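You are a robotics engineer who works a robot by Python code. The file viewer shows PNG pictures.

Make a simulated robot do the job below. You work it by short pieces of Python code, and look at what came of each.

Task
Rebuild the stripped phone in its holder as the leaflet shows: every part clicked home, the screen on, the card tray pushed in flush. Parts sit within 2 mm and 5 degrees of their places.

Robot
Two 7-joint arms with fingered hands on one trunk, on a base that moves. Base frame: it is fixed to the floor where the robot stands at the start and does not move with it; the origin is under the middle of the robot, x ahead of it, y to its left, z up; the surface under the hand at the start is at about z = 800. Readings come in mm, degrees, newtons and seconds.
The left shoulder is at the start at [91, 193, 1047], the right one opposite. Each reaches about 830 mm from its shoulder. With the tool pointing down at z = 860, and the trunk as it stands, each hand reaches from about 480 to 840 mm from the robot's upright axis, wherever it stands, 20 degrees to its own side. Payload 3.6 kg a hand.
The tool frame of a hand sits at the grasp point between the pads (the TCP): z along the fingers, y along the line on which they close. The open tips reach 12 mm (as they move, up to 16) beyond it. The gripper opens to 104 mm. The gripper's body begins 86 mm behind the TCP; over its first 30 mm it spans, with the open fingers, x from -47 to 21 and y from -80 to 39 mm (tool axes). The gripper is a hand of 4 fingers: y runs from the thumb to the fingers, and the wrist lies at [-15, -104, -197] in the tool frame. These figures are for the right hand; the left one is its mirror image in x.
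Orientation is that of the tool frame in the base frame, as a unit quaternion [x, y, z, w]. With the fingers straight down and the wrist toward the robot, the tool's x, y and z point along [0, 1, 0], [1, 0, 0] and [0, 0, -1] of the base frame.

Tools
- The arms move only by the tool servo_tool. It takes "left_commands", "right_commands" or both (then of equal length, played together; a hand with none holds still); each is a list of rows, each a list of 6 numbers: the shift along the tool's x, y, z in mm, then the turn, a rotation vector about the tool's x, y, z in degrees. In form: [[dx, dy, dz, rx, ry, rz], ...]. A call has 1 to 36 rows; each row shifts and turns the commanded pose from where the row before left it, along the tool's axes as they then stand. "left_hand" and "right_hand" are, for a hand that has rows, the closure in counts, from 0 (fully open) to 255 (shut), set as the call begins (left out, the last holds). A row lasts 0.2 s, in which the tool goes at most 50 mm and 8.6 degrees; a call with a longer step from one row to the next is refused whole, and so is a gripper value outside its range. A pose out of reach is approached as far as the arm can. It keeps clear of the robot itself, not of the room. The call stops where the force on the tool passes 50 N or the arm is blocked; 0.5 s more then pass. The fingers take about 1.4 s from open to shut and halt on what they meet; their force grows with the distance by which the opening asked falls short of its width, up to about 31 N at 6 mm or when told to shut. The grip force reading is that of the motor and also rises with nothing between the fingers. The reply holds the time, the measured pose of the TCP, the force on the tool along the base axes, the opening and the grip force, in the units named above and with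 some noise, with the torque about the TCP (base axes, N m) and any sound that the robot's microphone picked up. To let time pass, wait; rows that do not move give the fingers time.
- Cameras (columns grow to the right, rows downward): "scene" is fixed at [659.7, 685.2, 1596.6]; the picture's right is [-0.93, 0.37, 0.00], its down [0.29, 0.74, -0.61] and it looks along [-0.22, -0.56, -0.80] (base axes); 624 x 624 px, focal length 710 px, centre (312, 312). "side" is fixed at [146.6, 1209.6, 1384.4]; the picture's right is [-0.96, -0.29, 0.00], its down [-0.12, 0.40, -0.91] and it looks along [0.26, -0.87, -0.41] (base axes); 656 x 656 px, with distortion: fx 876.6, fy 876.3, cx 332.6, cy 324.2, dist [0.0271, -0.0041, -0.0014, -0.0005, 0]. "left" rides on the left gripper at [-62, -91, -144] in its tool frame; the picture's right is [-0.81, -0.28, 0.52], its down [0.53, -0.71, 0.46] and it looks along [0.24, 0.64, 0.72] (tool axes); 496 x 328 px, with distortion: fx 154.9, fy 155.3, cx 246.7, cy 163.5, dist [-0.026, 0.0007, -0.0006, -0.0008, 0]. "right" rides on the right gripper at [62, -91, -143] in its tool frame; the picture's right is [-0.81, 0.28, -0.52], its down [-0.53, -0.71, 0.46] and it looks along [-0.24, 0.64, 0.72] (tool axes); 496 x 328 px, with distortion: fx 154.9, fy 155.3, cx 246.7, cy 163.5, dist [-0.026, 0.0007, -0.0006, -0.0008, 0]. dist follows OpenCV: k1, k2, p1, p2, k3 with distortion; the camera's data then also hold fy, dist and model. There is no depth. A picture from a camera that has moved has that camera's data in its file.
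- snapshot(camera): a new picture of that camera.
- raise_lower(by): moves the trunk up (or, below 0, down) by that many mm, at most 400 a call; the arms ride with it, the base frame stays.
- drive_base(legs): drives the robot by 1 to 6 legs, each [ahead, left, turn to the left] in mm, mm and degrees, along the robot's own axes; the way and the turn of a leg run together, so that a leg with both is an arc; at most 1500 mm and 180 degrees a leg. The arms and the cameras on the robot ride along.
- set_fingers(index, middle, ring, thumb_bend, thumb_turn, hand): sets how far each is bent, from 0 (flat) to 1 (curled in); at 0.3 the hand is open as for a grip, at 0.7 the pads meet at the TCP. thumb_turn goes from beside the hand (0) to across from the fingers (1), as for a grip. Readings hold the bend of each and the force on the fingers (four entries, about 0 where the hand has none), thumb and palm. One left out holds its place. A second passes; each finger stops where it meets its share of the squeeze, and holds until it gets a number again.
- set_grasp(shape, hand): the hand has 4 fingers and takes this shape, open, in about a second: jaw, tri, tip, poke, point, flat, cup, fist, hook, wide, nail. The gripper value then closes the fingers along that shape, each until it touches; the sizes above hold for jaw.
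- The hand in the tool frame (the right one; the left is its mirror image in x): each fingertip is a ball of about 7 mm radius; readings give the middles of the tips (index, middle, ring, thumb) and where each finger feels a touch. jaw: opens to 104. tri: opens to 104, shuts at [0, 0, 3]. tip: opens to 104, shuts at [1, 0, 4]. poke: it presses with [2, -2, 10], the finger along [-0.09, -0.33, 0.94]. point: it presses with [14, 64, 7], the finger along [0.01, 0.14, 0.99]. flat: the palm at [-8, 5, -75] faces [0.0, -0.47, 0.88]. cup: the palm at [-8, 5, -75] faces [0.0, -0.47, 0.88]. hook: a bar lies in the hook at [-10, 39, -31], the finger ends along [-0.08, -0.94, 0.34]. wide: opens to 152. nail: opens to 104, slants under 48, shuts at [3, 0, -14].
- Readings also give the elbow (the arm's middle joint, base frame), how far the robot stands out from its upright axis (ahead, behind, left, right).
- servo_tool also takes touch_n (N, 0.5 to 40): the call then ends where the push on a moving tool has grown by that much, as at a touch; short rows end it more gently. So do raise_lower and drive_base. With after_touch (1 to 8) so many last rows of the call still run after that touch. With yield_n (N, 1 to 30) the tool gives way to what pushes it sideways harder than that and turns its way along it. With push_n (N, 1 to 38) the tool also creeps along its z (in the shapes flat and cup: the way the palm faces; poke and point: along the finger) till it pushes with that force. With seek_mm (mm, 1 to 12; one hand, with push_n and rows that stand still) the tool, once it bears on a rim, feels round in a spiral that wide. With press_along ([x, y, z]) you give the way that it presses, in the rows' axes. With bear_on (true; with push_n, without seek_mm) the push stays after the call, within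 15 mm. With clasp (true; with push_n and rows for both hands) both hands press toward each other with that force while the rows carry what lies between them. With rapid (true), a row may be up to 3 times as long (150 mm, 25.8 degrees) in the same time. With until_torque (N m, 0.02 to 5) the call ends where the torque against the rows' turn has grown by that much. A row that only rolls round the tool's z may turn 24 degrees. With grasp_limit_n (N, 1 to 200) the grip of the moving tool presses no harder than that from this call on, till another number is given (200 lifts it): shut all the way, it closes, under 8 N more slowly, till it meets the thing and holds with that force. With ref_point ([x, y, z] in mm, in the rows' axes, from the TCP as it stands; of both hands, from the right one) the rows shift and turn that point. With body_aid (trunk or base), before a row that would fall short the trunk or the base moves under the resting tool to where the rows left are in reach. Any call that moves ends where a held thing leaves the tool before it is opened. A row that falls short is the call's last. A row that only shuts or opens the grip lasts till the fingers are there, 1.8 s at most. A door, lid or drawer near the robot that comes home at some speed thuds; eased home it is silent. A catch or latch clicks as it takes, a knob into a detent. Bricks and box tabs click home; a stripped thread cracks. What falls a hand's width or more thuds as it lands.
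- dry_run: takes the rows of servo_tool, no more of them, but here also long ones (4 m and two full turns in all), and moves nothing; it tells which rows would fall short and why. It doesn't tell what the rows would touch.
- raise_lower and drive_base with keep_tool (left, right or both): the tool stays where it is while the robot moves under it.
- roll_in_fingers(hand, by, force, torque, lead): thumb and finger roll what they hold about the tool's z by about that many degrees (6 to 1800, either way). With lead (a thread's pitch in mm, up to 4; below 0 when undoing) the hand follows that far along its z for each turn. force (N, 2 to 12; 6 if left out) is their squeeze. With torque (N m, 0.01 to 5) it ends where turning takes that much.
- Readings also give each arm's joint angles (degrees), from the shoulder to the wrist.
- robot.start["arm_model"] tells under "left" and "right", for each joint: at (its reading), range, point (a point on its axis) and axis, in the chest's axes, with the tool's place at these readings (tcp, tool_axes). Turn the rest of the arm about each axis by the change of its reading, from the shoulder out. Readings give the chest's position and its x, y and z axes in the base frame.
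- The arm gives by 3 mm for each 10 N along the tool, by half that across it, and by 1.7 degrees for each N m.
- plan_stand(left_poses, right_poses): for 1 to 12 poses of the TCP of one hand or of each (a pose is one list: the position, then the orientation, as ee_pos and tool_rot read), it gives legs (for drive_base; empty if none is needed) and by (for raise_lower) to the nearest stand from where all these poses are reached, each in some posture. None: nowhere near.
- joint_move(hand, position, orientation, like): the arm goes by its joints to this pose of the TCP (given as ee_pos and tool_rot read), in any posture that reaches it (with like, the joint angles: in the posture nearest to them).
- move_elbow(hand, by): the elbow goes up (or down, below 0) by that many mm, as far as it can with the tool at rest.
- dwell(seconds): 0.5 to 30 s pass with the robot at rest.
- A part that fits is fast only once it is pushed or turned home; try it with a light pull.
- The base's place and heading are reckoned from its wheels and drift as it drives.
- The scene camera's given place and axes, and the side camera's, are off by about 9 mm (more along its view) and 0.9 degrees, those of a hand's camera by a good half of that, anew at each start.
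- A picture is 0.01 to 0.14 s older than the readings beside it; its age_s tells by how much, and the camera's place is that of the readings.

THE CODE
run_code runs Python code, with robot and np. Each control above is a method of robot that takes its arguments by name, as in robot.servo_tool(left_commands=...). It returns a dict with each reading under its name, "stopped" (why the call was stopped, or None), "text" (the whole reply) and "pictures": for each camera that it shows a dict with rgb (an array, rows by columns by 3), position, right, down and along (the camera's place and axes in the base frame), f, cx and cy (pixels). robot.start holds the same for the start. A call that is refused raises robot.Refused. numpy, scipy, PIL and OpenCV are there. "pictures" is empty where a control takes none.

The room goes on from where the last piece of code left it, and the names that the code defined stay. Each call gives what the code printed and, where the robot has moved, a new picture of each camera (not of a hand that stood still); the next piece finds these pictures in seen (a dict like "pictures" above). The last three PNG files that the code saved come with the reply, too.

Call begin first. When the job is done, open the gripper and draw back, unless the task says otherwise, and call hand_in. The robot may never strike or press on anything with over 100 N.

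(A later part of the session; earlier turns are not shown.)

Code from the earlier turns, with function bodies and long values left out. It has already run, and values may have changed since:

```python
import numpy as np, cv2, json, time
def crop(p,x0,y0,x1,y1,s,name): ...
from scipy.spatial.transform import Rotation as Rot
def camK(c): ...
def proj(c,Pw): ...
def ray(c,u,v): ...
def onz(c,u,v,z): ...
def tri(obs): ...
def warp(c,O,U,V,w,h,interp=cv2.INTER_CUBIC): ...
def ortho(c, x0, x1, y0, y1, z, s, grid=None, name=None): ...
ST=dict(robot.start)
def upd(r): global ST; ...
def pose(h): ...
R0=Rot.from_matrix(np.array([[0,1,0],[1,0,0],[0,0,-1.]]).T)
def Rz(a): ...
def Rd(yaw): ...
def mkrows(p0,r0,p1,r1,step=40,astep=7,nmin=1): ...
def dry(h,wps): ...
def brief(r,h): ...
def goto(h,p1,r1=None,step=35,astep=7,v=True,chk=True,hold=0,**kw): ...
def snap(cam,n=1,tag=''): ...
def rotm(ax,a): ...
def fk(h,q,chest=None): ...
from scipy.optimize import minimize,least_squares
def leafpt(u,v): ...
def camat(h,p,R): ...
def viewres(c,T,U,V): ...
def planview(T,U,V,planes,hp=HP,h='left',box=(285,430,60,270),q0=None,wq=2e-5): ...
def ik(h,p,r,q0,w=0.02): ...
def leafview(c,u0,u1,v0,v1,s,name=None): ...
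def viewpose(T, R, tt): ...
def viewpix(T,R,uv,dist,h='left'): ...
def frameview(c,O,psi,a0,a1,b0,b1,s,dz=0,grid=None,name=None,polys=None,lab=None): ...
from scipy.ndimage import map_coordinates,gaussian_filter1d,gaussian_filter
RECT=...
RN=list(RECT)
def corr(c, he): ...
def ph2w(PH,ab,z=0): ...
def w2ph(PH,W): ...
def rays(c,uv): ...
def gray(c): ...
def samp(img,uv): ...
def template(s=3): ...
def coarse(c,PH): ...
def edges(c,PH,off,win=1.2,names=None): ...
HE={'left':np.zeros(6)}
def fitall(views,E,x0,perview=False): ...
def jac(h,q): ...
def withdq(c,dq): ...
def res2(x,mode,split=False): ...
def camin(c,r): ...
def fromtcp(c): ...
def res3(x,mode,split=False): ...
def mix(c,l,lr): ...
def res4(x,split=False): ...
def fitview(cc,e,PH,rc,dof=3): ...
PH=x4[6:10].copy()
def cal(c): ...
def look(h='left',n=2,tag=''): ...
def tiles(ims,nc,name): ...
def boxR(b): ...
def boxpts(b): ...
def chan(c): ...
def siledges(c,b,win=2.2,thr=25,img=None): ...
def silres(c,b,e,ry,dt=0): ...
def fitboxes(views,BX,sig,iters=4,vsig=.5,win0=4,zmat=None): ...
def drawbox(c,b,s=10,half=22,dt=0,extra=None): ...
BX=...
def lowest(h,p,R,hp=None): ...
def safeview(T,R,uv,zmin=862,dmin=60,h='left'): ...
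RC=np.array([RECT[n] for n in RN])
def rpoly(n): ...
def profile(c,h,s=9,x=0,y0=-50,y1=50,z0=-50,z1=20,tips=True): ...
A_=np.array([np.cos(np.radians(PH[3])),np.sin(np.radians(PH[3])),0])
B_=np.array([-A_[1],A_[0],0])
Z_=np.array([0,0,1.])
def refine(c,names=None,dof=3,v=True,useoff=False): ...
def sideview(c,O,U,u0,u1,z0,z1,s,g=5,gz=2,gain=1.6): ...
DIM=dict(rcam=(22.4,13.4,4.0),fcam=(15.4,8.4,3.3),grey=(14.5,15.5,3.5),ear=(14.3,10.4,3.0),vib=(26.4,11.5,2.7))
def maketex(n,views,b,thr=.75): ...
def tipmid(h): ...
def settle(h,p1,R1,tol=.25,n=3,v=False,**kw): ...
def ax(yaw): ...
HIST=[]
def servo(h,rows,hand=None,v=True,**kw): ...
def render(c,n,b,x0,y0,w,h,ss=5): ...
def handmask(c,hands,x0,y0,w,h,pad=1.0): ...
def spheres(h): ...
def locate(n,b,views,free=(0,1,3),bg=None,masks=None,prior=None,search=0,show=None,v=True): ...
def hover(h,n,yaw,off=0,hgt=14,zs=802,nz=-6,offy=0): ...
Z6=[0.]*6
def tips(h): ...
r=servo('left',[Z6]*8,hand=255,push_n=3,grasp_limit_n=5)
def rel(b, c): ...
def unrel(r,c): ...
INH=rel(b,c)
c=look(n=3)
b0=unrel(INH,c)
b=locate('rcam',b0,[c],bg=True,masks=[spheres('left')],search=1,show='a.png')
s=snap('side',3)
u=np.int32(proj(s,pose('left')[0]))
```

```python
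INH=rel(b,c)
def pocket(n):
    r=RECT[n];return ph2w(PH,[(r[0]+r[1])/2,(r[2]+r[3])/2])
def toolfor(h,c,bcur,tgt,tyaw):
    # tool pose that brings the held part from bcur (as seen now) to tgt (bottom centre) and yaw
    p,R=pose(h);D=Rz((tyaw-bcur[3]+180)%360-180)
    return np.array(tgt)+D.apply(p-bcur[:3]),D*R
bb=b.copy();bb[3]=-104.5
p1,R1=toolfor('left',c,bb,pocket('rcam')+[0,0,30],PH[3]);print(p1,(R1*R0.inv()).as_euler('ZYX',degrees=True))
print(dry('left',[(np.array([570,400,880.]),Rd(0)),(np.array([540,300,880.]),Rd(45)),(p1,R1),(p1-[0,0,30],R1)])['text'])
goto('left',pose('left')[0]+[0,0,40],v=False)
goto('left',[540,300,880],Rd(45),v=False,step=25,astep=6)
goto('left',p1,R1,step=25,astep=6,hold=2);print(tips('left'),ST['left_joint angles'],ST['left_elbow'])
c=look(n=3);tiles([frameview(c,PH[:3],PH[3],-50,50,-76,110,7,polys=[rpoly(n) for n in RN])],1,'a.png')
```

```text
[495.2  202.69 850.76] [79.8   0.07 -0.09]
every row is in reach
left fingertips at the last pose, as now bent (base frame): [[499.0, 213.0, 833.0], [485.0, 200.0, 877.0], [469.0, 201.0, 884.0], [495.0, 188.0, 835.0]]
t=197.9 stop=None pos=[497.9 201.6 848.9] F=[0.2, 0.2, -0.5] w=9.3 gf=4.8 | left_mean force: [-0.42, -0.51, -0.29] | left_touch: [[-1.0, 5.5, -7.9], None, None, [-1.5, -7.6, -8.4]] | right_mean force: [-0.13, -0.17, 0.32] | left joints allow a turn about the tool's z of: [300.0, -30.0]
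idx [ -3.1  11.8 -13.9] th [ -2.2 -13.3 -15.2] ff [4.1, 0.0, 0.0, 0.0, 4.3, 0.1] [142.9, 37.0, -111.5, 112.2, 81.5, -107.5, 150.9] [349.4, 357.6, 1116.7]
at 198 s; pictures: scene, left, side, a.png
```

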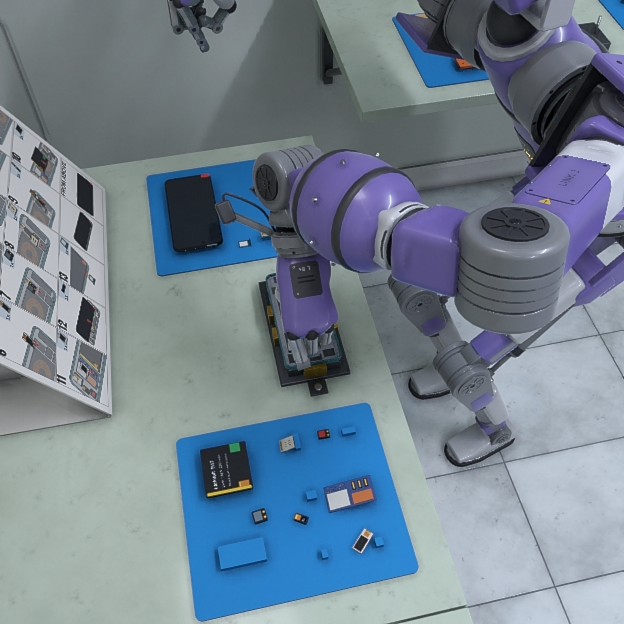

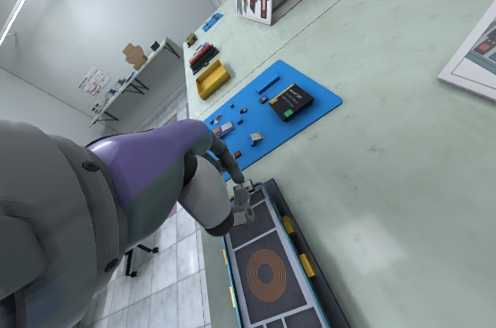

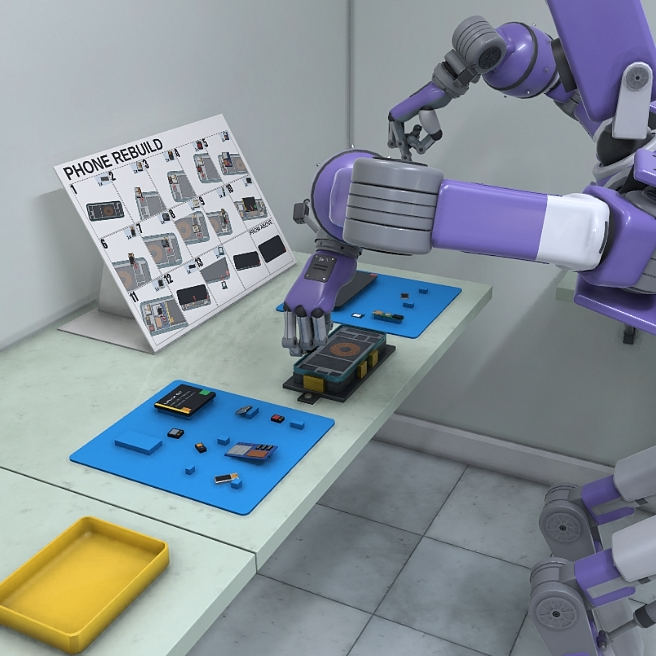

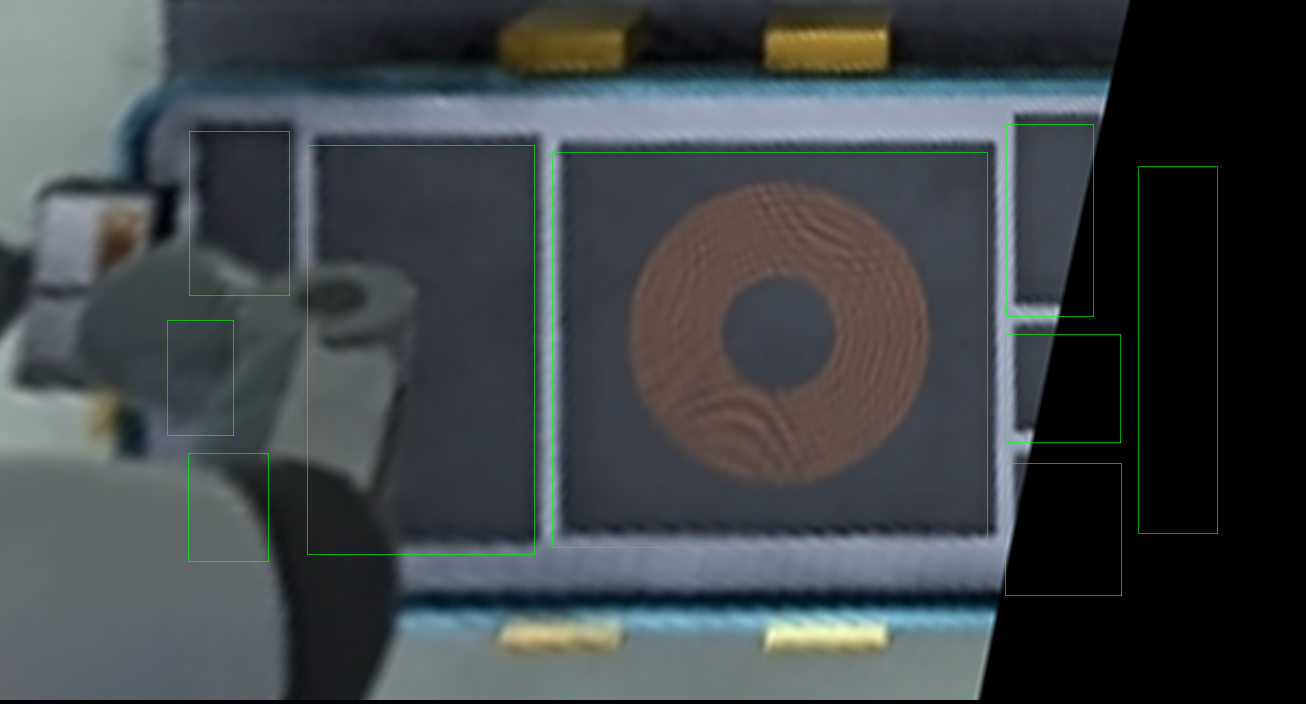

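```python
BODY={'left':np.array([[0,115],[150,122],[200,115],[215,135],[232,150],[236,185],[240,215],[222,240],[200,232],[178,205],[130,255],[85,328],[0,328]],np.int32)}
BODY['right']=BODY['left']*[-1,1]+[495,0]
FILLED=set()
def visible(c,W):
    uv=proj(c,W);ok=~np.isnan(uv).any(-1);uv=np.nan_to_num(uv,nan=-9);H_,W_=c['rgb'].shape[:2]
    ok&=(uv[:,0]>4)&(uv[:,0]<W_-5)&(uv[:,1]>4)&(uv[:,1]<H_-5)
    if c['cam'] in BODY: ok&=np.array([cv2.pointPolygonTest(BODY[c['cam']].astype(np.int32),(float(a),float(b)),True)<-3 for a,b in uv])
    D=W-c['position'];D/=np.linalg.norm(D,axis=1)[:,None]
    for ctr,r in c.get('occ',[]): ok&=np.linalg.norm(np.cross(D,ctr-c['position']),axis=1)>r+3
    return ok
def look(h='left',n=2,tag=''):
    c=snap(h,n,tag);c['q']=np.array(ST[h+'_joint angles']);c['tips']=np.array(ST[h+'_fingertips']);d=cal(c);d['raw']=c
    sp=spheres(h);sh=d['position']-camat(h,c['tp'],c['tr'].as_matrix())['position']-np.array([c['right'],c['down'],c['along']]).T@HE[h][:3]
    d['occ']=[(a+sh,r) for a,r in sp];d['tcp']=c['tp']+sh;return d
def modelpts(names=None):
    B=[];N=[];M=[]
    for k,n in enumerate(RN):
        if (names and n not in names) or n in FILLED: continue
        r=RECT[n]
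        for e in range(4):
            if n=='sim' and e==0: continue
            lo,hi=(r[2],r[3]) if e<2 else (r[0],r[1])
            if n=='sim' and e>=2: lo=-30
            for t in np.arange(lo+2,hi-1.9,1.5):
                B.append([r[e],t] if e<2 else [t,r[e]]);N.append(np.array([1,0] if e<2 else [0,1])*(1 if e%2 else -1));M.append((k,e))
    return np.array(B),np.array(N),np.array(M)
def shifted(c,d):
    cc=dict(c);cc['position']=c['position']+d
    if 'occ' in c: cc['occ']=[(a+d,r) for a,r in c['occ']];cc['tcp']=c['tcp']+d
    return cc
def reg(c,names=None,v=True,near=None,rng=2.5,rot=False):
    B,N,M=modelpts(names);ok=visible(c,ph2w(PH,B))
    B,N,M=B[ok],N[ok],M[ok];g=gray(c)
    def sm(ab): uv=np.nan_to_num(proj(c,ph2w(PH,ab)),nan=0);return map_coordinates(g,[uv[...,1],uv[...,0]],order=1,mode='nearest')
    ds=np.arange(-rng,rng+.01,.25);off=np.zeros(2)
    for a in range(2):
        s=N[:,a]!=0;e_=np.eye(2)[a]
        sc=[np.clip(sm(B[s]+e_*d+N[s]*.7)-sm(B[s]+e_*d-N[s]*.7),-40,40).sum() for d in ds];off[a]=ds[np.argmax(sc)]
    tot=-(A_*off[0]+B_*off[1]);cc=shifted(c,tot);ts=np.linspace(-1.7,1.7,25)
    for it in range(2):
        uv=np.nan_to_num(proj(cc,ph2w(PH,B[:,None]+ts[None,:,None]*N[:,None])),nan=-50);pr=samp(g,uv);e=[]
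        for i in range(len(B)):
            if np.isnan(pr[i]).any(): continue
            d=np.gradient(pr[i]);j=np.argmax(d)
            if j<3 or j>21 or pr[i][j:].max()-pr[i][:j].min()<15: continue
            f=j+.5*(d[j-1]-d[j+1])/(d[j-1]-2*d[j]+d[j+1])
            e.append((*M[i],np.interp(f,np.arange(25),uv[i,:,0]),np.interp(f,np.arange(25),uv[i,:,1]),np.linalg.norm(uv[i,-1]-uv[i,0])/3.4,*B[i]))
        e=np.array(e);ry=rays(cc,e[:,2:4]);K,d,R,t=camK(cc);k=e[:,0].astype(int);ee=e[:,1].astype(int)
        wt=np.minimum(e[:,4],1.5)*(1 if near is None else 1/np.sqrt(1+(np.linalg.norm(e[:,5:7]-near,axis=1)/45)**2))
        def res(y):
            w=ry@R@Rot.from_rotvec(np.radians(y[3:])).as_matrix().T;tt=t+y[:3];W=tt+w*((PH[2]-tt[2])/w[:,2])[:,None];ab=w2ph(PH,W)
            return np.r_[(np.where(ee<2,ab[:,0],ab[:,1])-RC[k,ee])*wt,(tot+y[:3])*.25,y[3:]*(3 if rot else 300)]
        o=least_squares(res,np.zeros(6),loss='soft_l1',f_scale=.2);y=o.x;cc=shifted(cc,y[:3]);tot=tot+y[:3]
        for kk in('right','down','along'): cc[kk]=Rot.from_rotvec(np.radians(y[3:])).apply(cc[kk])
    if v: print('reg n',len(e),'of',len(B),'shift',tot,'med',np.median(np.abs(o.fun)).round(2))
    return cc
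def wmove(h,dw,dyaw=0,n=1,hold=1,v=False,**kw):
    p,R=pose(h);d=R.inv().apply(dw)/n;rv=R.inv().apply([0,0,dyaw])/n
    rows=[[*map(float,Rot.from_rotvec(np.radians(rv*i)).inv().apply(d)),*map(float,rv)] for i in range(n)]+[Z6]*hold
    return servo(h,rows,v=v,**kw)
c0=look();r0=reg(c0);pv=(c0,r0)
for d in [(1,0,0),(1,0,0),(-.5,0,0),(0,1,0),(0,-.5,0),(0,-.5,0),(0,0,-3),(0,0,-3),(0,0,-3),(-1.5,0,0),(0,0,0)]:
    wmove('left',np.array(d,float));c=look();r=reg(c,v=False)
    print(d,'vision',r['position']-pv[1]['position'],'tcp',c['raw']['tp']-pv[0]['raw']['tp'],'cam',c['raw']['position']-pv[0]['raw']['position']);pv=(c,r)
```

```text
reg n 280 of 280 shift [-1.58  1.33 -0.38] med 0.08
(1, 0, 0) vision [1.01 0.44 0.5 ] tcp [-0.6  1.1 -0.5] cam [1.  0.2 0.8]
(1, 0, 0) vision [ 0.89 -0.37 -0.1 ] tcp [ 1.9 -0.3  1.1] cam [ 0.6  0.2 -1. ]
(-0.5, 0, 0) vision [-0.02  0.08  0.03] tcp [0.  0.1 0. ] cam [-0.1  0.   0. ]
(0, 1, 0) vision [-0.62  1.3  -0.06] tcp [-0.1  1.4 -1.7] cam [-0.1  0.6  0.6]
(0, -0.5, 0) vision [ 0.05 -0.01  0.06] tcp [0.1 0.  0.1] cam [0. 0. 0.]
(0, -0.5, 0) vision [-0.33 -0.81  0.06] tcp [-1.1 -1.   1.7] cam [-1.4  0.1  1.3]
(0, 0, -3) vision [ 0.51 -0.39 -2.61] tcp [ 1.4  0.6 -3.9] cam [-0.6 -0.3 -3.3]
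(0, 0, -3) vision [-0.03  0.15 -3.11] tcp [-1.1 -0.4 -3. ] cam [ 1.8 -0.3 -2.5]
(0, 0, -3) vision [ 0.07 -0.07 -2.39] tcp [ 0.5 -0.2 -2.2] cam [-0.3  0.7 -3.1]
(-1.5, 0, 0) vision [-1.39  0.39 -0.15] tcp [-1.8  1.6  0.5] cam [-1.1 -0.2  0.4]
(0, 0, 0) vision [-0.05  0.05  0.06] tcp [0.  0.1 0.1] cam [-0.1  0.1  0.1]
at 204 s; pictures: scene, left, side
```

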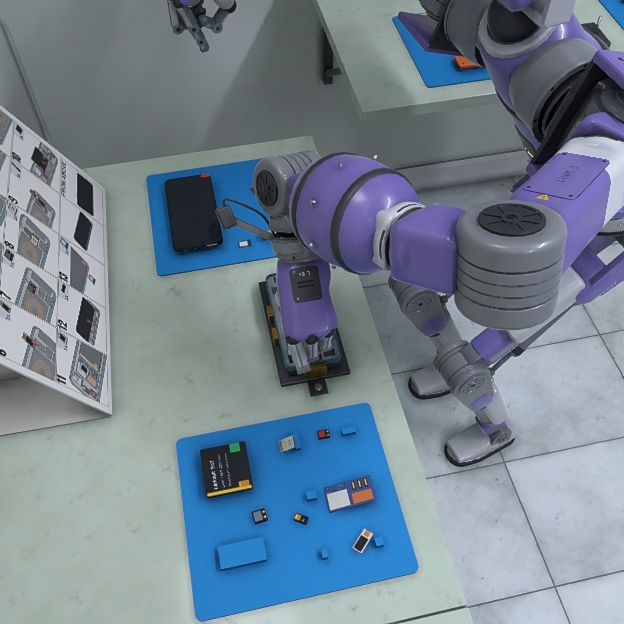

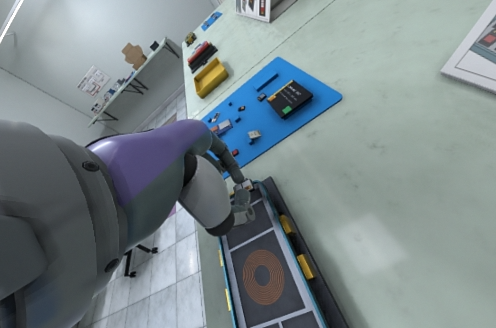

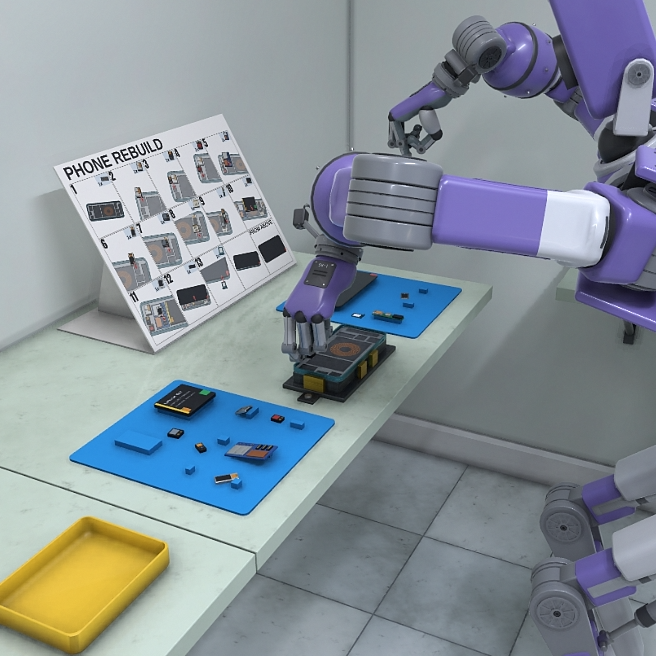

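```python
def fine(h,dw,dyaw=0,**kw):
    # small exact move, by way of a detour upward to beat the dead band
    dw=np.array(dw,float)
    if np.linalg.norm(dw)>1.5: return wmove(h,dw,dyaw,n=max(1,int(np.ceil(max(np.linalg.norm(dw)/5,abs(dyaw)/4)))),**kw)
    p,R=pose(h);up=np.array([0,0,2.])
    return servo(h,[[*map(float,R.inv().apply(dw+up)),*map(float,R.inv().apply([0,0,dyaw]))],Z6,[*map(float,R.inv().apply(-up)),0,0,0],Z6],v=False,**kw)
TGT={n:np.array([(RECT[n][0]+RECT[n][1])/2,(RECT[n][2]+RECT[n][3])/2]) for n in RN}
def held(n,h='left',show='a.png',names=None,upd_=True,free=(0,1,3),search=0,prior=(1,1,2)):
    global INH,LASTC
    c=reg(look(h,3),names,near=TGT[n]);LASTC=c;b0=unrel(INH,c)
    b=locate(n,b0,[c],masks=[c['occ']],show=show,free=free,prior=prior,search=search,v=False)
    e=w2ph(PH,b[:3])-np.r_[TGT[n],0];ey=(b[3]-PH[3]+180)%360-180
    print('held',n,'err a,b,z',e,'yaw',round(ey,2),'| change in hand',w2ph(PH,b[:3])-w2ph(PH,b0[:3]),round(b[3]-b0[3],2),'tilt',b[7:])
    if upd_: INH=rel(b,c)
    return e,ey,b
e,ey,b=held('rcam')
e,ey,b=held('rcam')
```

```text
reg n 243 of 245 shift [-0.74 -0.12 -0.66] med 0.04
held rcam err a,b,z [ 2.17  1.09 19.59] yaw 1.32 | change in hand [ 0.57 -0.76  0.  ] -1.63 tilt [ 0.14 -0.22]
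reg n 243 of 245 shift [-0.74 -0.12 -0.66] med 0.04
held rcam err a,b,z [ 2.18  1.1  19.59] yaw 1.08 | change in hand [0.   0.01 0.  ] -0.24 tilt [ 0.14 -0.22]
at 204 s; pictures: a.png
```

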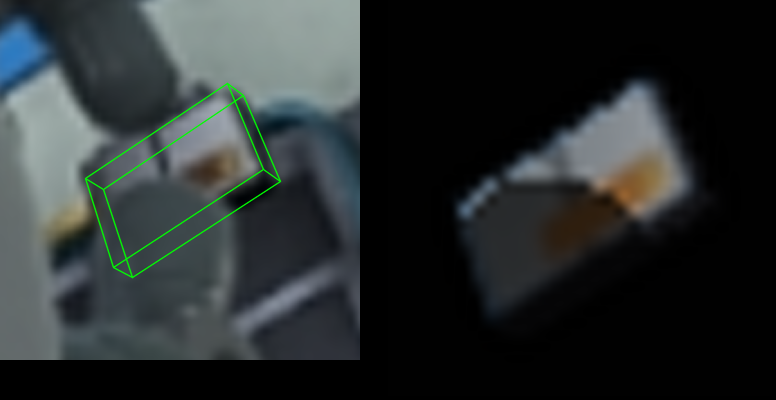

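```python
def w_(e): return A_*e[0]+B_*e[1]+Z_*(e[2] if len(e)>2 else 0)
fine('left',-w_([e[0],e[1],e[2]-8]),-ey*.8)
e,ey,b=held('rcam')
fine('left',-w_([e[0],e[1],1.5]),-ey*.5)
e,ey,b=held('rcam')
r=servo('left',[[0,0,.6,0,0,0]]*10,touch_n=1.0);print(tips('left'))
e,ey,b=held('rcam')
```

```text
reg n 228 of 234 shift [-0.51  1.13 -0.55] med 0.05
held rcam err a,b,z [-0.58  0.41  7.53] yaw 0.51 | change in hand [-0.14  0.02  0.  ] -0.1 tilt [ 0.14 -0.31]
reg n 229 of 236 shift [-0.09  0.83 -0.61] med 0.05
held rcam err a,b,z [ 0.38 -0.59  6.57] yaw -0.37 | change in hand [0.02 0.01 0.  ] -0.21 tilt [ 0.15 -0.22]
t=207.3 stop=stopped in row 6 (left hand): the force on the tool changed by as much as was asked; the commanded pose now lies on the row's line, as far along as the tool got pos=[494.4 201.5 824.5] F=[0.2, 0.2, 0.8] w=9.2 gf=5.4 | left_touch: [[-0.6, 7.9, -7.6], None, None, [0.0, -8.0, -9.0]] | left joints allow a turn about the tool's z of: [300.0, -30.0] | stopped in row 6 (left hand): the force on the tool changed by as much as was asked; the commanded pose now lies on the row's line, as far along as the tool got
idx [ -4.5  10.9 -13.3] th [ -2.6 -13.3 -15.7] ff [4.6, 0.0, 0.0, 0.0, 4.4, 0.0]
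reg n 222 of 229 shift [-0.39  0.68 -0.37] med 0.06
held rcam err a,b,z [ 0.3  -0.77  3.71] yaw -1.03 | change in hand [ 0.07 -0.08  0.  ] -0.64 tilt [ 0.16 -0.21]
at 207 s; pictures: scene, left, side, a.png
```

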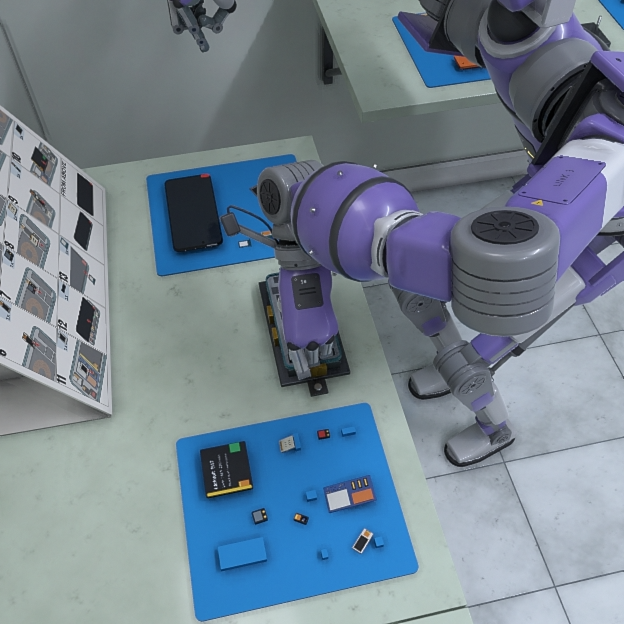

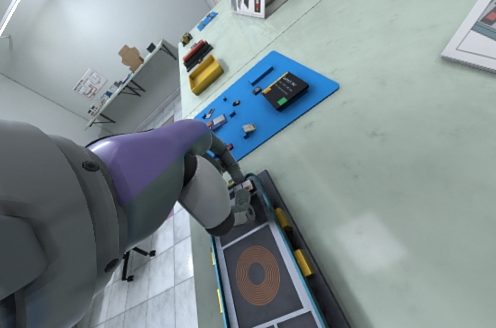

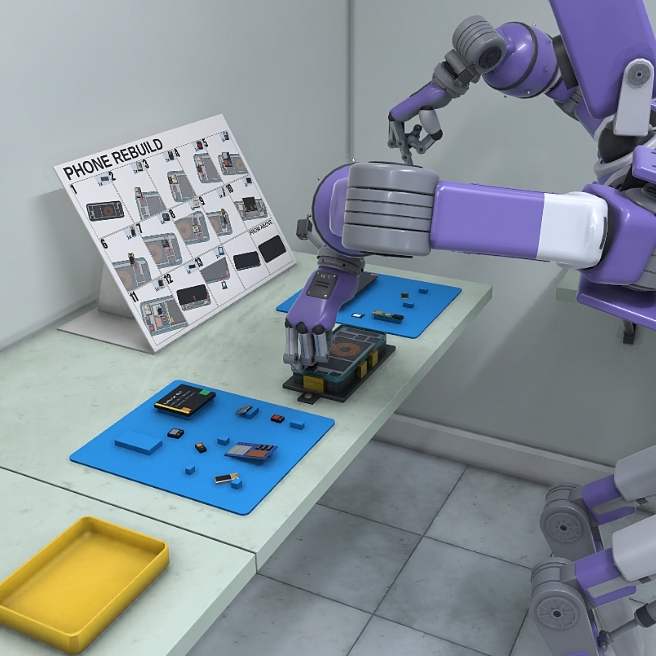

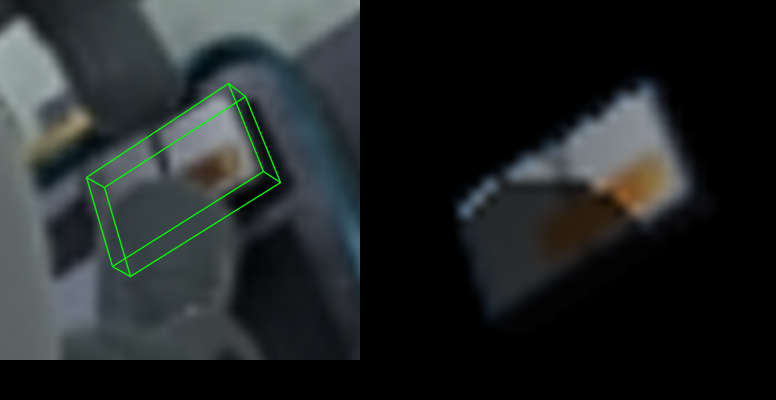

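```python
for i in range(4):
    fine('left',-w_([e[0],e[1],e[2]-4.1]),-ey*.4 if i==0 else 0)
    e,ey,b=held('rcam')
    if np.hypot(*e[:2])<.25 and e[2]<4.6: break
r=servo('left',[Z6]*3,hand=218);print(tips('left'))
c=reg(look(n=3));b0=b.copy();b0[2]=PH[2]-1;b0[7:]=0
b1=locate('rcam',b0,[c],masks=[c['occ']],search=2,show='a.png');print(w2ph(PH,b1[:3])-np.r_[TGT['rcam'],0])
wmove('left',np.array([0,0,30.]),n=5,v=True)
```

```text
reg n 219 of 227 shift [-0.53  0.66  0.12] med 0.05
held rcam err a,b,z [ 0.35 -0.49  3.76] yaw -0.59 | change in hand [0.03 0.01 0.  ] -0.14 tilt [ 0.14 -0.22]
reg n 221 of 226 shift [-1.56  1.37 -0.09] med 0.05
held rcam err a,b,z [0.38 0.01 4.28] yaw -0.58 | change in hand [0. 0. 0.] 0.0 tilt [ 0.15 -0.21]
reg n 217 of 225 shift [-0.63  0.07 -0.13] med 0.05
held rcam err a,b,z [-0.69  0.21  4.31] yaw -0.9 | change in hand [0.01 0.07 0.  ] -0.32 tilt [ 0.14 -0.23]
reg n 217 of 222 shift [-1.21  0.73  0.13] med 0.05
held rcam err a,b,z [-0.08  0.11  3.68] yaw -0.76 | change in hand [ 0.   -0.04  0.  ] 0.15 tilt [ 0.15 -0.22]
t=212.6 stop=None pos=[495.7 202.5 824.2] F=[-0.5, 0.1, 0.6] w=15.1 gf=0.0 | left_mean force: [0.1, -0.14, 0.11] | right_mean force: [-0.16, 0.18, 0.11] | left joints allow a turn about the tool's z of: [300.0, -30.0]
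idx [ -2.7  16.  -12.9] th [ -3.  -15.4 -15.3] ff [0.2, 0.0, 0.1, 0.0, 0.1, 0.0]
reg n 217 of 224 shift [-1.15  0.76  0.15] med 0.09
rcam -> [497.53 200.33 824.67  -9.3 ] [0. 0.] rms [14.2]
[-0.97  0.14 -1.  ]
t=214.1 stop=None pos=[496.2 202.4 854.5] F=[-0.1, 0.4, -0.2] w=15.2 gf=0.1 | left joints allow a turn about the tool's z of: [300.0, -30.0]
at 214 s; pictures: scene, left, side, a.png
```

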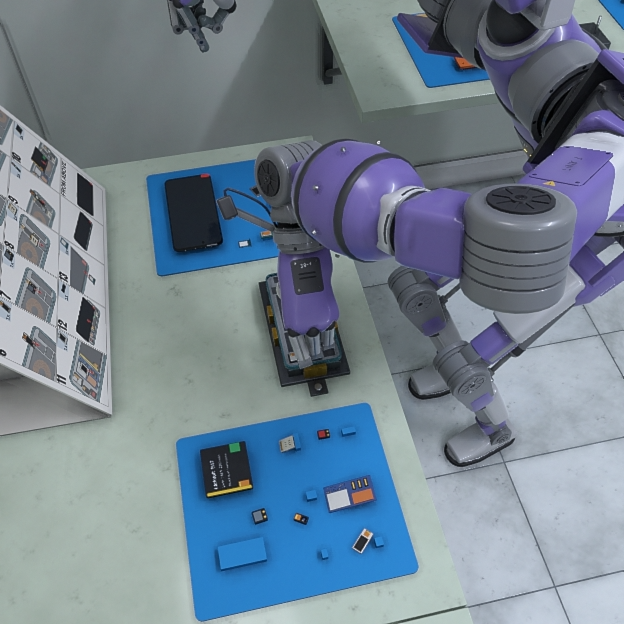

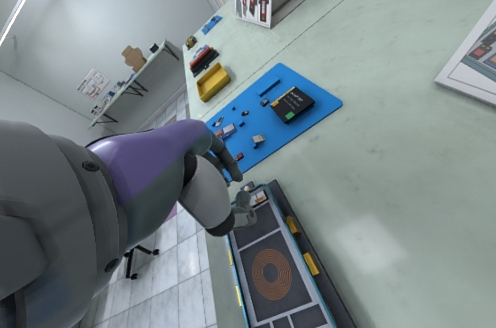

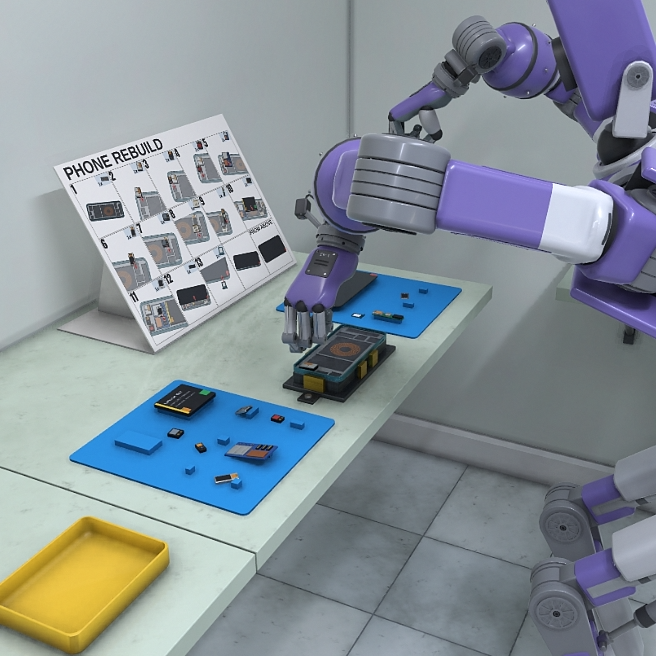

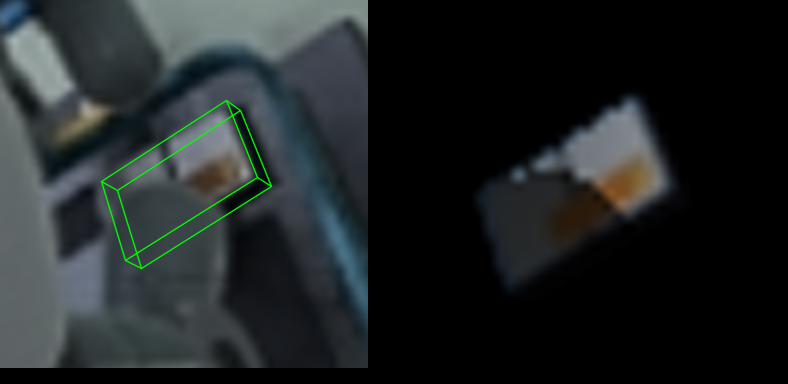

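```python
def inspect(n,b0=None,views=((10,(0,42)),(-85,(0,40))),names=None,search=1,free=(0,1,2,3,7,8),zmin=846,T=None,half=20):
    global IV
    T=ph2w(PH,TGT[n]) if T is None else T;IV=[]
    if pose('left')[0][2]<868: wmove('left',np.array([0,0,872-pose('left')[0][2]]),n=3,hold=0)
    for yaw,tilt in views:
        R=Rd(yaw)*Rot.from_euler('xy',tilt,degrees=True);p,d=safeview(T,R,(385,160),zmin)
        goto('left',p,R,hold=2,v=False);IV.append(reg(look(n=3),names,near=TGT[n],rot=True))
    if b0 is None: b0=np.r_[ph2w(PH,TGT[n],-1),PH[3],DIM[n],0,0]
    b=locate(n,b0,IV,free=free,search=search,show='a.png',prior=[9]*len(free),v=False)
    e=w2ph(PH,b[:3])-np.r_[TGT[n],0];print(n,'in phone: err a,b,z',e,'yaw',round((b[3]-PH[3]+180)%360-180,2),'pitch,roll',b[7:])
    a0,b0_=TGT[n]
    tiles([frameview(c,PH[:3],PH[3],a0-half,a0+half,b0_-half,b0_+half,int(320/half),polys=[rpoly(n)]) for c in IV],2,'b.png')
    return b
b=inspect('rcam')
```

```text
reg n 148 of 159 shift [ 0.67 -0.09 -0.33] med 0.06
reg n 471 of 476 shift [ 0.53 -0.56  1.29] med 0.03
rcam in phone: err a,b,z [-1.22 -0.02 -0.06] yaw -1.84 pitch,roll [ 4.61 -0.85]
at 221 s; pictures: scene, left, side, a.png, b.png
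```

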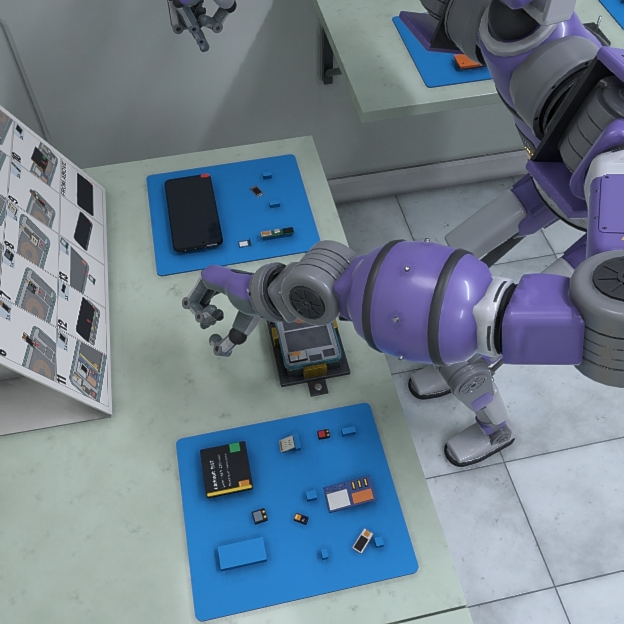

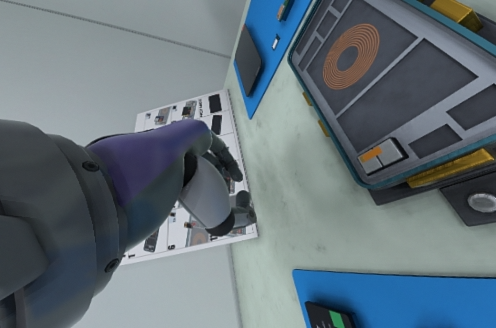

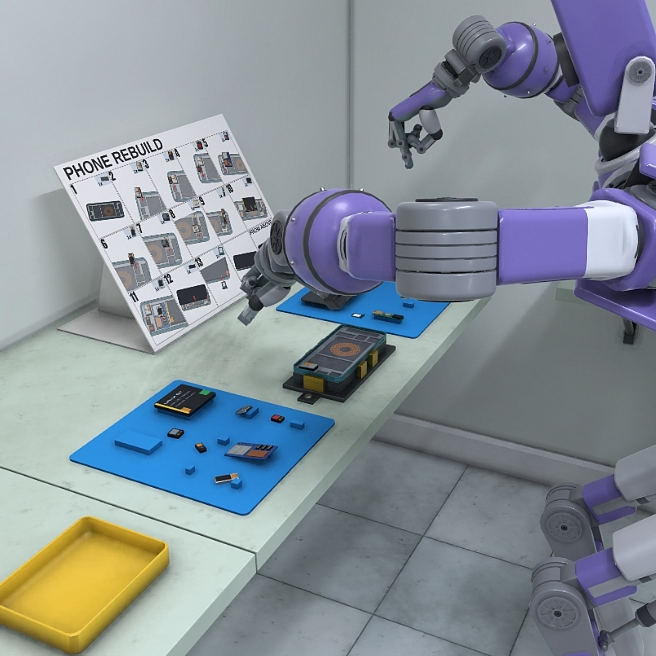

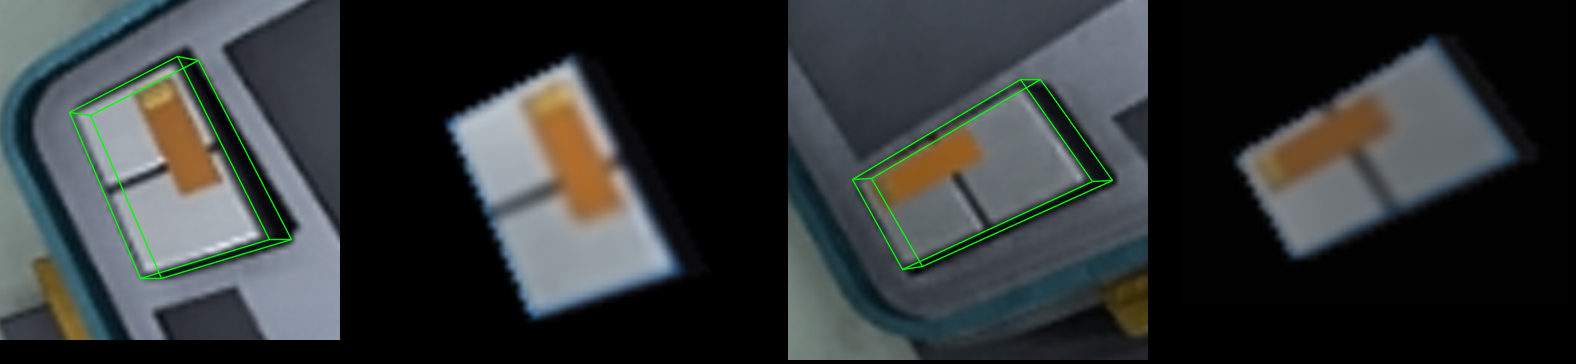

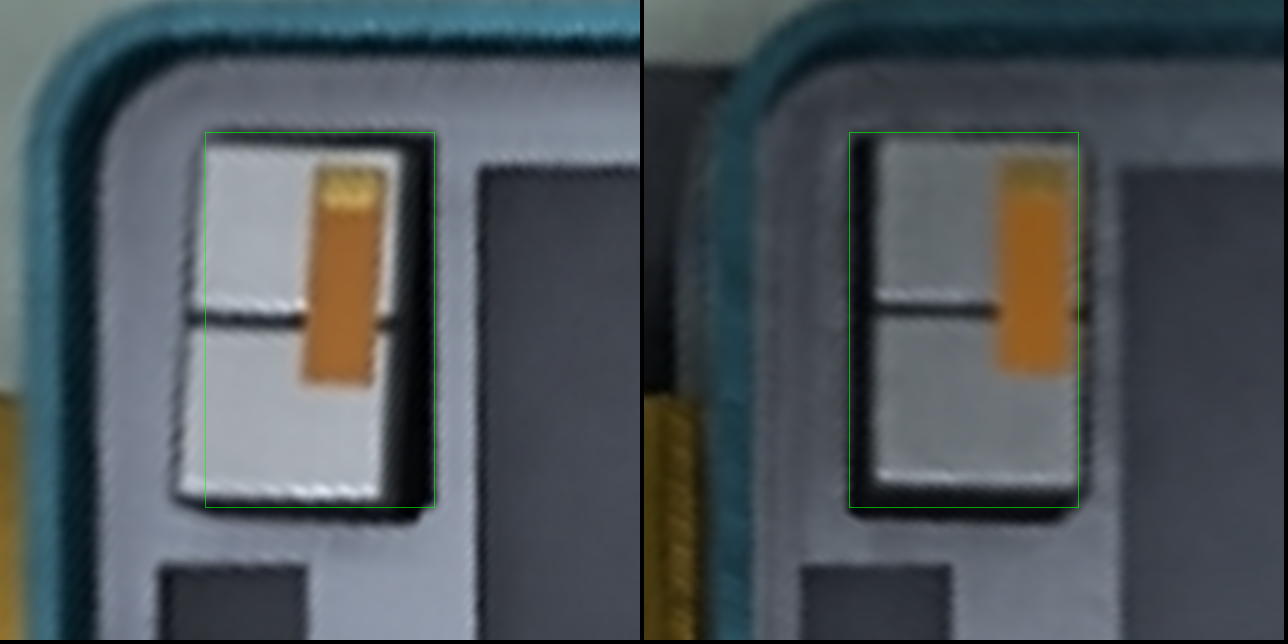

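```python
BP={'rcam':b}
def Rp(yaw,tilt=15): return Rd(yaw)*Rot.from_euler('x',-tilt,degrees=True)
print(Rp(0).apply([0,-1,0]),Rp(0).apply([0,0,1]))
goto('left',ph2w(PH,TGT['rcam'],55),Rp(-50),v=False)
upd(robot.set_grasp(shape='poke',hand='left'));upd(robot.dwell(seconds=.5));print(tips('left'))
def tipw(c,h='left'):
    return c['tcp']+pose(h)[1].apply(np.array(ST[h+'_fingertips'][0]))
def aim(T,hgt,h='left',names=None,near=None,v=True):
    c=reg(look(h),names,near=near,v=v);d=np.array(T)+[0,0,7+hgt]-tipw(c,h);fine(h,d);return c
def ptop(b,a=0,bb=0): return b[:3]+boxR(b).apply([a,bb,b[6]])
T=ptop(b);aim(T,12,near=TGT['rcam']);aim(T,3,near=TGT['rcam'])
c=reg(look());print(w2ph(PH,tipw(c))-w2ph(PH,T));tiles([drawbox(c,b,12,35)],1,'a.png')
```

```text
[-0.97  0.   -0.26] [ 0.26  0.   -0.97]
idx [-2.2 -0.4  2.6] th [ -6.6  -3.9 -41. ] ff [0.0, 0.1, 0.0, 0.0, 0.0, 0.0]
reg n 501 of 531 shift [-0.09  0.19 -0.23] med 0.06
reg n 487 of 525 shift [ 0.27 -0.61  0.54] med 0.05
reg n 483 of 510 shift [ 0.22 -0.47 -0.11] med 0.12
[-0.49  0.19  9.86]
at 228 s; pictures: scene, left, side, a.png
```

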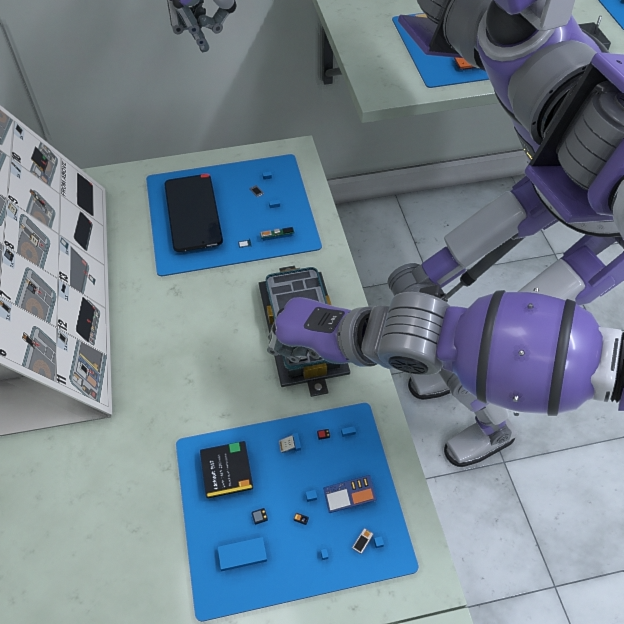

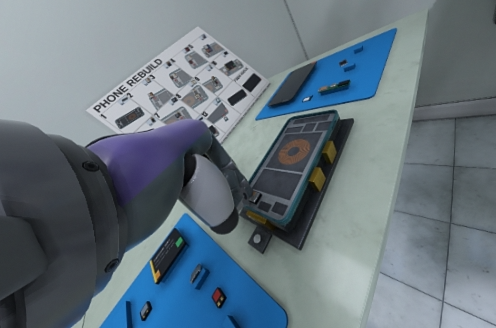

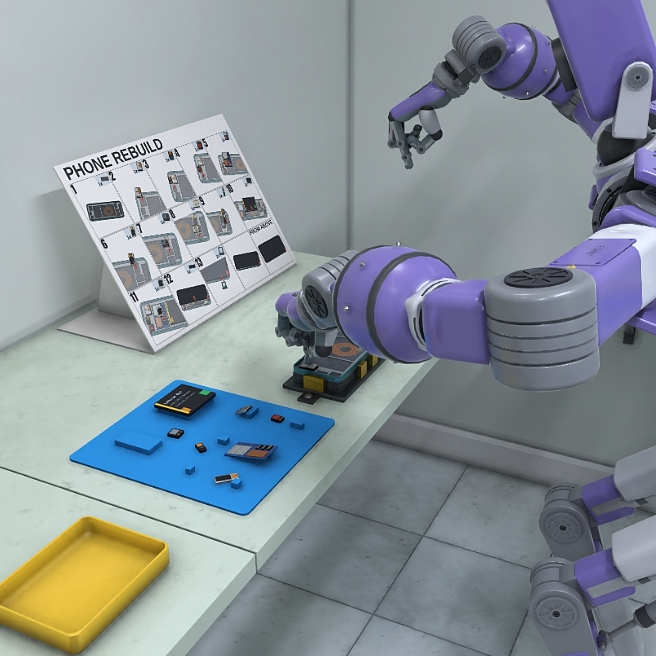

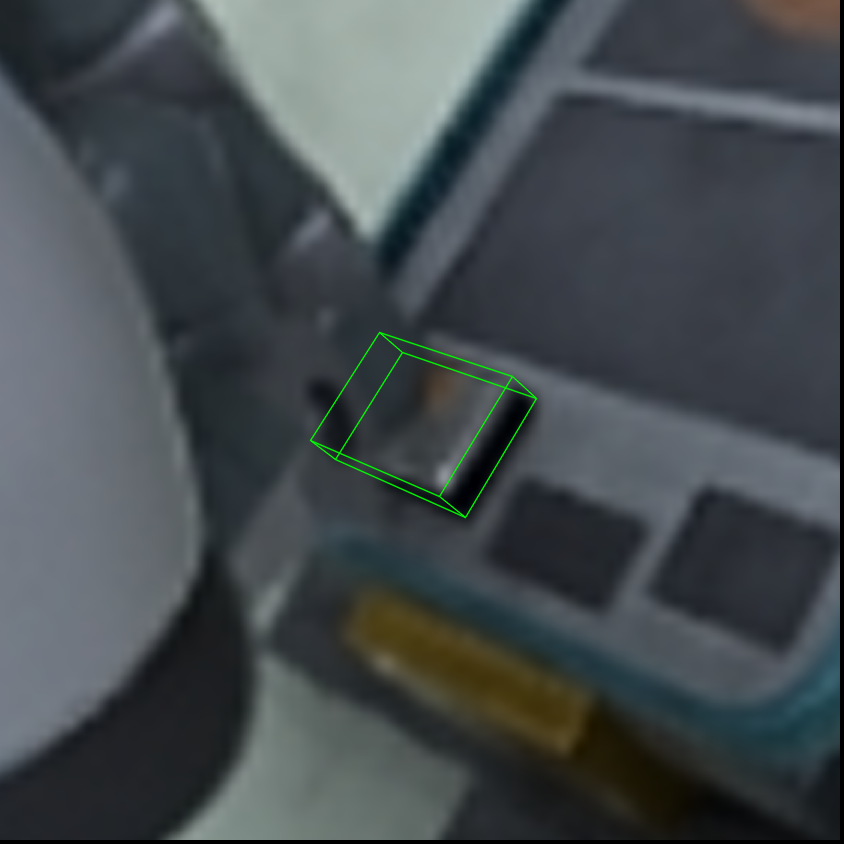

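```python
def turn_about(h,R1,pt_tool):
    p,R=pose(h);p1=p+R.apply(pt_tool)-R1.apply(pt_tool);return goto(h,p1,R1,astep=4,v=False,hold=1)
wmove('left',np.array([0,0,4.]))
turn_about('left',Rp(-50,27),np.array(ST['left_fingertips'][0]))
aim(T,2.5,near=TGT['rcam'])
def down(h): return [float(x) for x in pose(h)[1].inv().apply([0,0,-1])]
def state(h='left',T=None):
    c=reg(look(h),v=False);print('   tip',w2ph(PH,tipw(c,h))-(0 if T is None else w2ph(PH,T))-[0,0,7],'F',w2ph(PH,np.array(ST[h+'_wrist_force'])+PH[:3]),ST[h+'_finger forces'][0],ST.get(h+'_touch'));return c
r=wmove('left',np.array([0,0,-6.]),n=10,hold=0,touch_n=1.5,v=True);c1=state(T=T)
r=servo('left',[Z6]*4,push_n=2,press_along=down('left'));c2=state(T=T)
r=wmove('left',A_*2.2,n=5,hold=2,push_n=2,press_along=down('left'),v=True);c3=state(T=T)
tiles([drawbox(c,b,10,25) for c in (c1,c2,c3)],3,'a.png')
```

```text
reg n 461 of 524 shift [ 0.52 -0.44 -0.01] med 0.08
t=232.0 stop=stopped in row 6 (left hand): the force on the tool changed by as much as was asked; the commanded pose now lies on the row's line, as far along as the tool got pos=[497.3 203.8 839.6] F=[-0.9, 0.5, 0.1] w=0.0 gf=0.0 | left joints allow a turn about the tool's z of: [180.0, 0.0] | heard: snap | stopped in row 6 (left hand): the force on the tool changed by as much as was asked; the commanded pose now lies on the row's line, as far along as the tool got
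   tip [0.45 0.12 0.  ] F [-0.97  0.35  0.1 ] 0.3 [[-0.8, 6.6, -8.1], None, None, [0.6, -7.6, -8.7]]
t=233.2 stop=None pos=[497.8 203.5 838.5] F=[-1.0, 0.5, 2.7] w=0.0 gf=0.0 | left_mean force: [0.21, -0.14, 1.32] | left_touch: [[-2.6, 0.7, 9.4], None, None, None] | right_mean force: [0.02, -0.17, -0.1] | left joints allow a turn about the tool's z of: [180.0, 0.0]
   tip [-0.5  -0.05 -1.81] F [-1.07  0.34  2.7 ] 3.3 [[-2.6, 0.7, 9.4], None, None, None]
t=234.9 stop=None pos=[499.4 202.4 838.9] F=[0.2, 0.3, 1.5] w=0.0 gf=0.0 | left_mean force: [0.1, -0.21, 1.79] | left_touch: [[-1.8, -1.7, 7.6], None, None, None] | right_mean force: [-0.08, 0.34, 0.34] | left joints allow a turn about the tool's z of: [180.0, 0.0]
   tip [ 1.3  -0.14 -0.93] F [0.15 0.33 1.5 ] 1.1 [[-1.8, -1.7, 7.6], None, None, None]
at 235 s; pictures: scene, left, side, a.png
```

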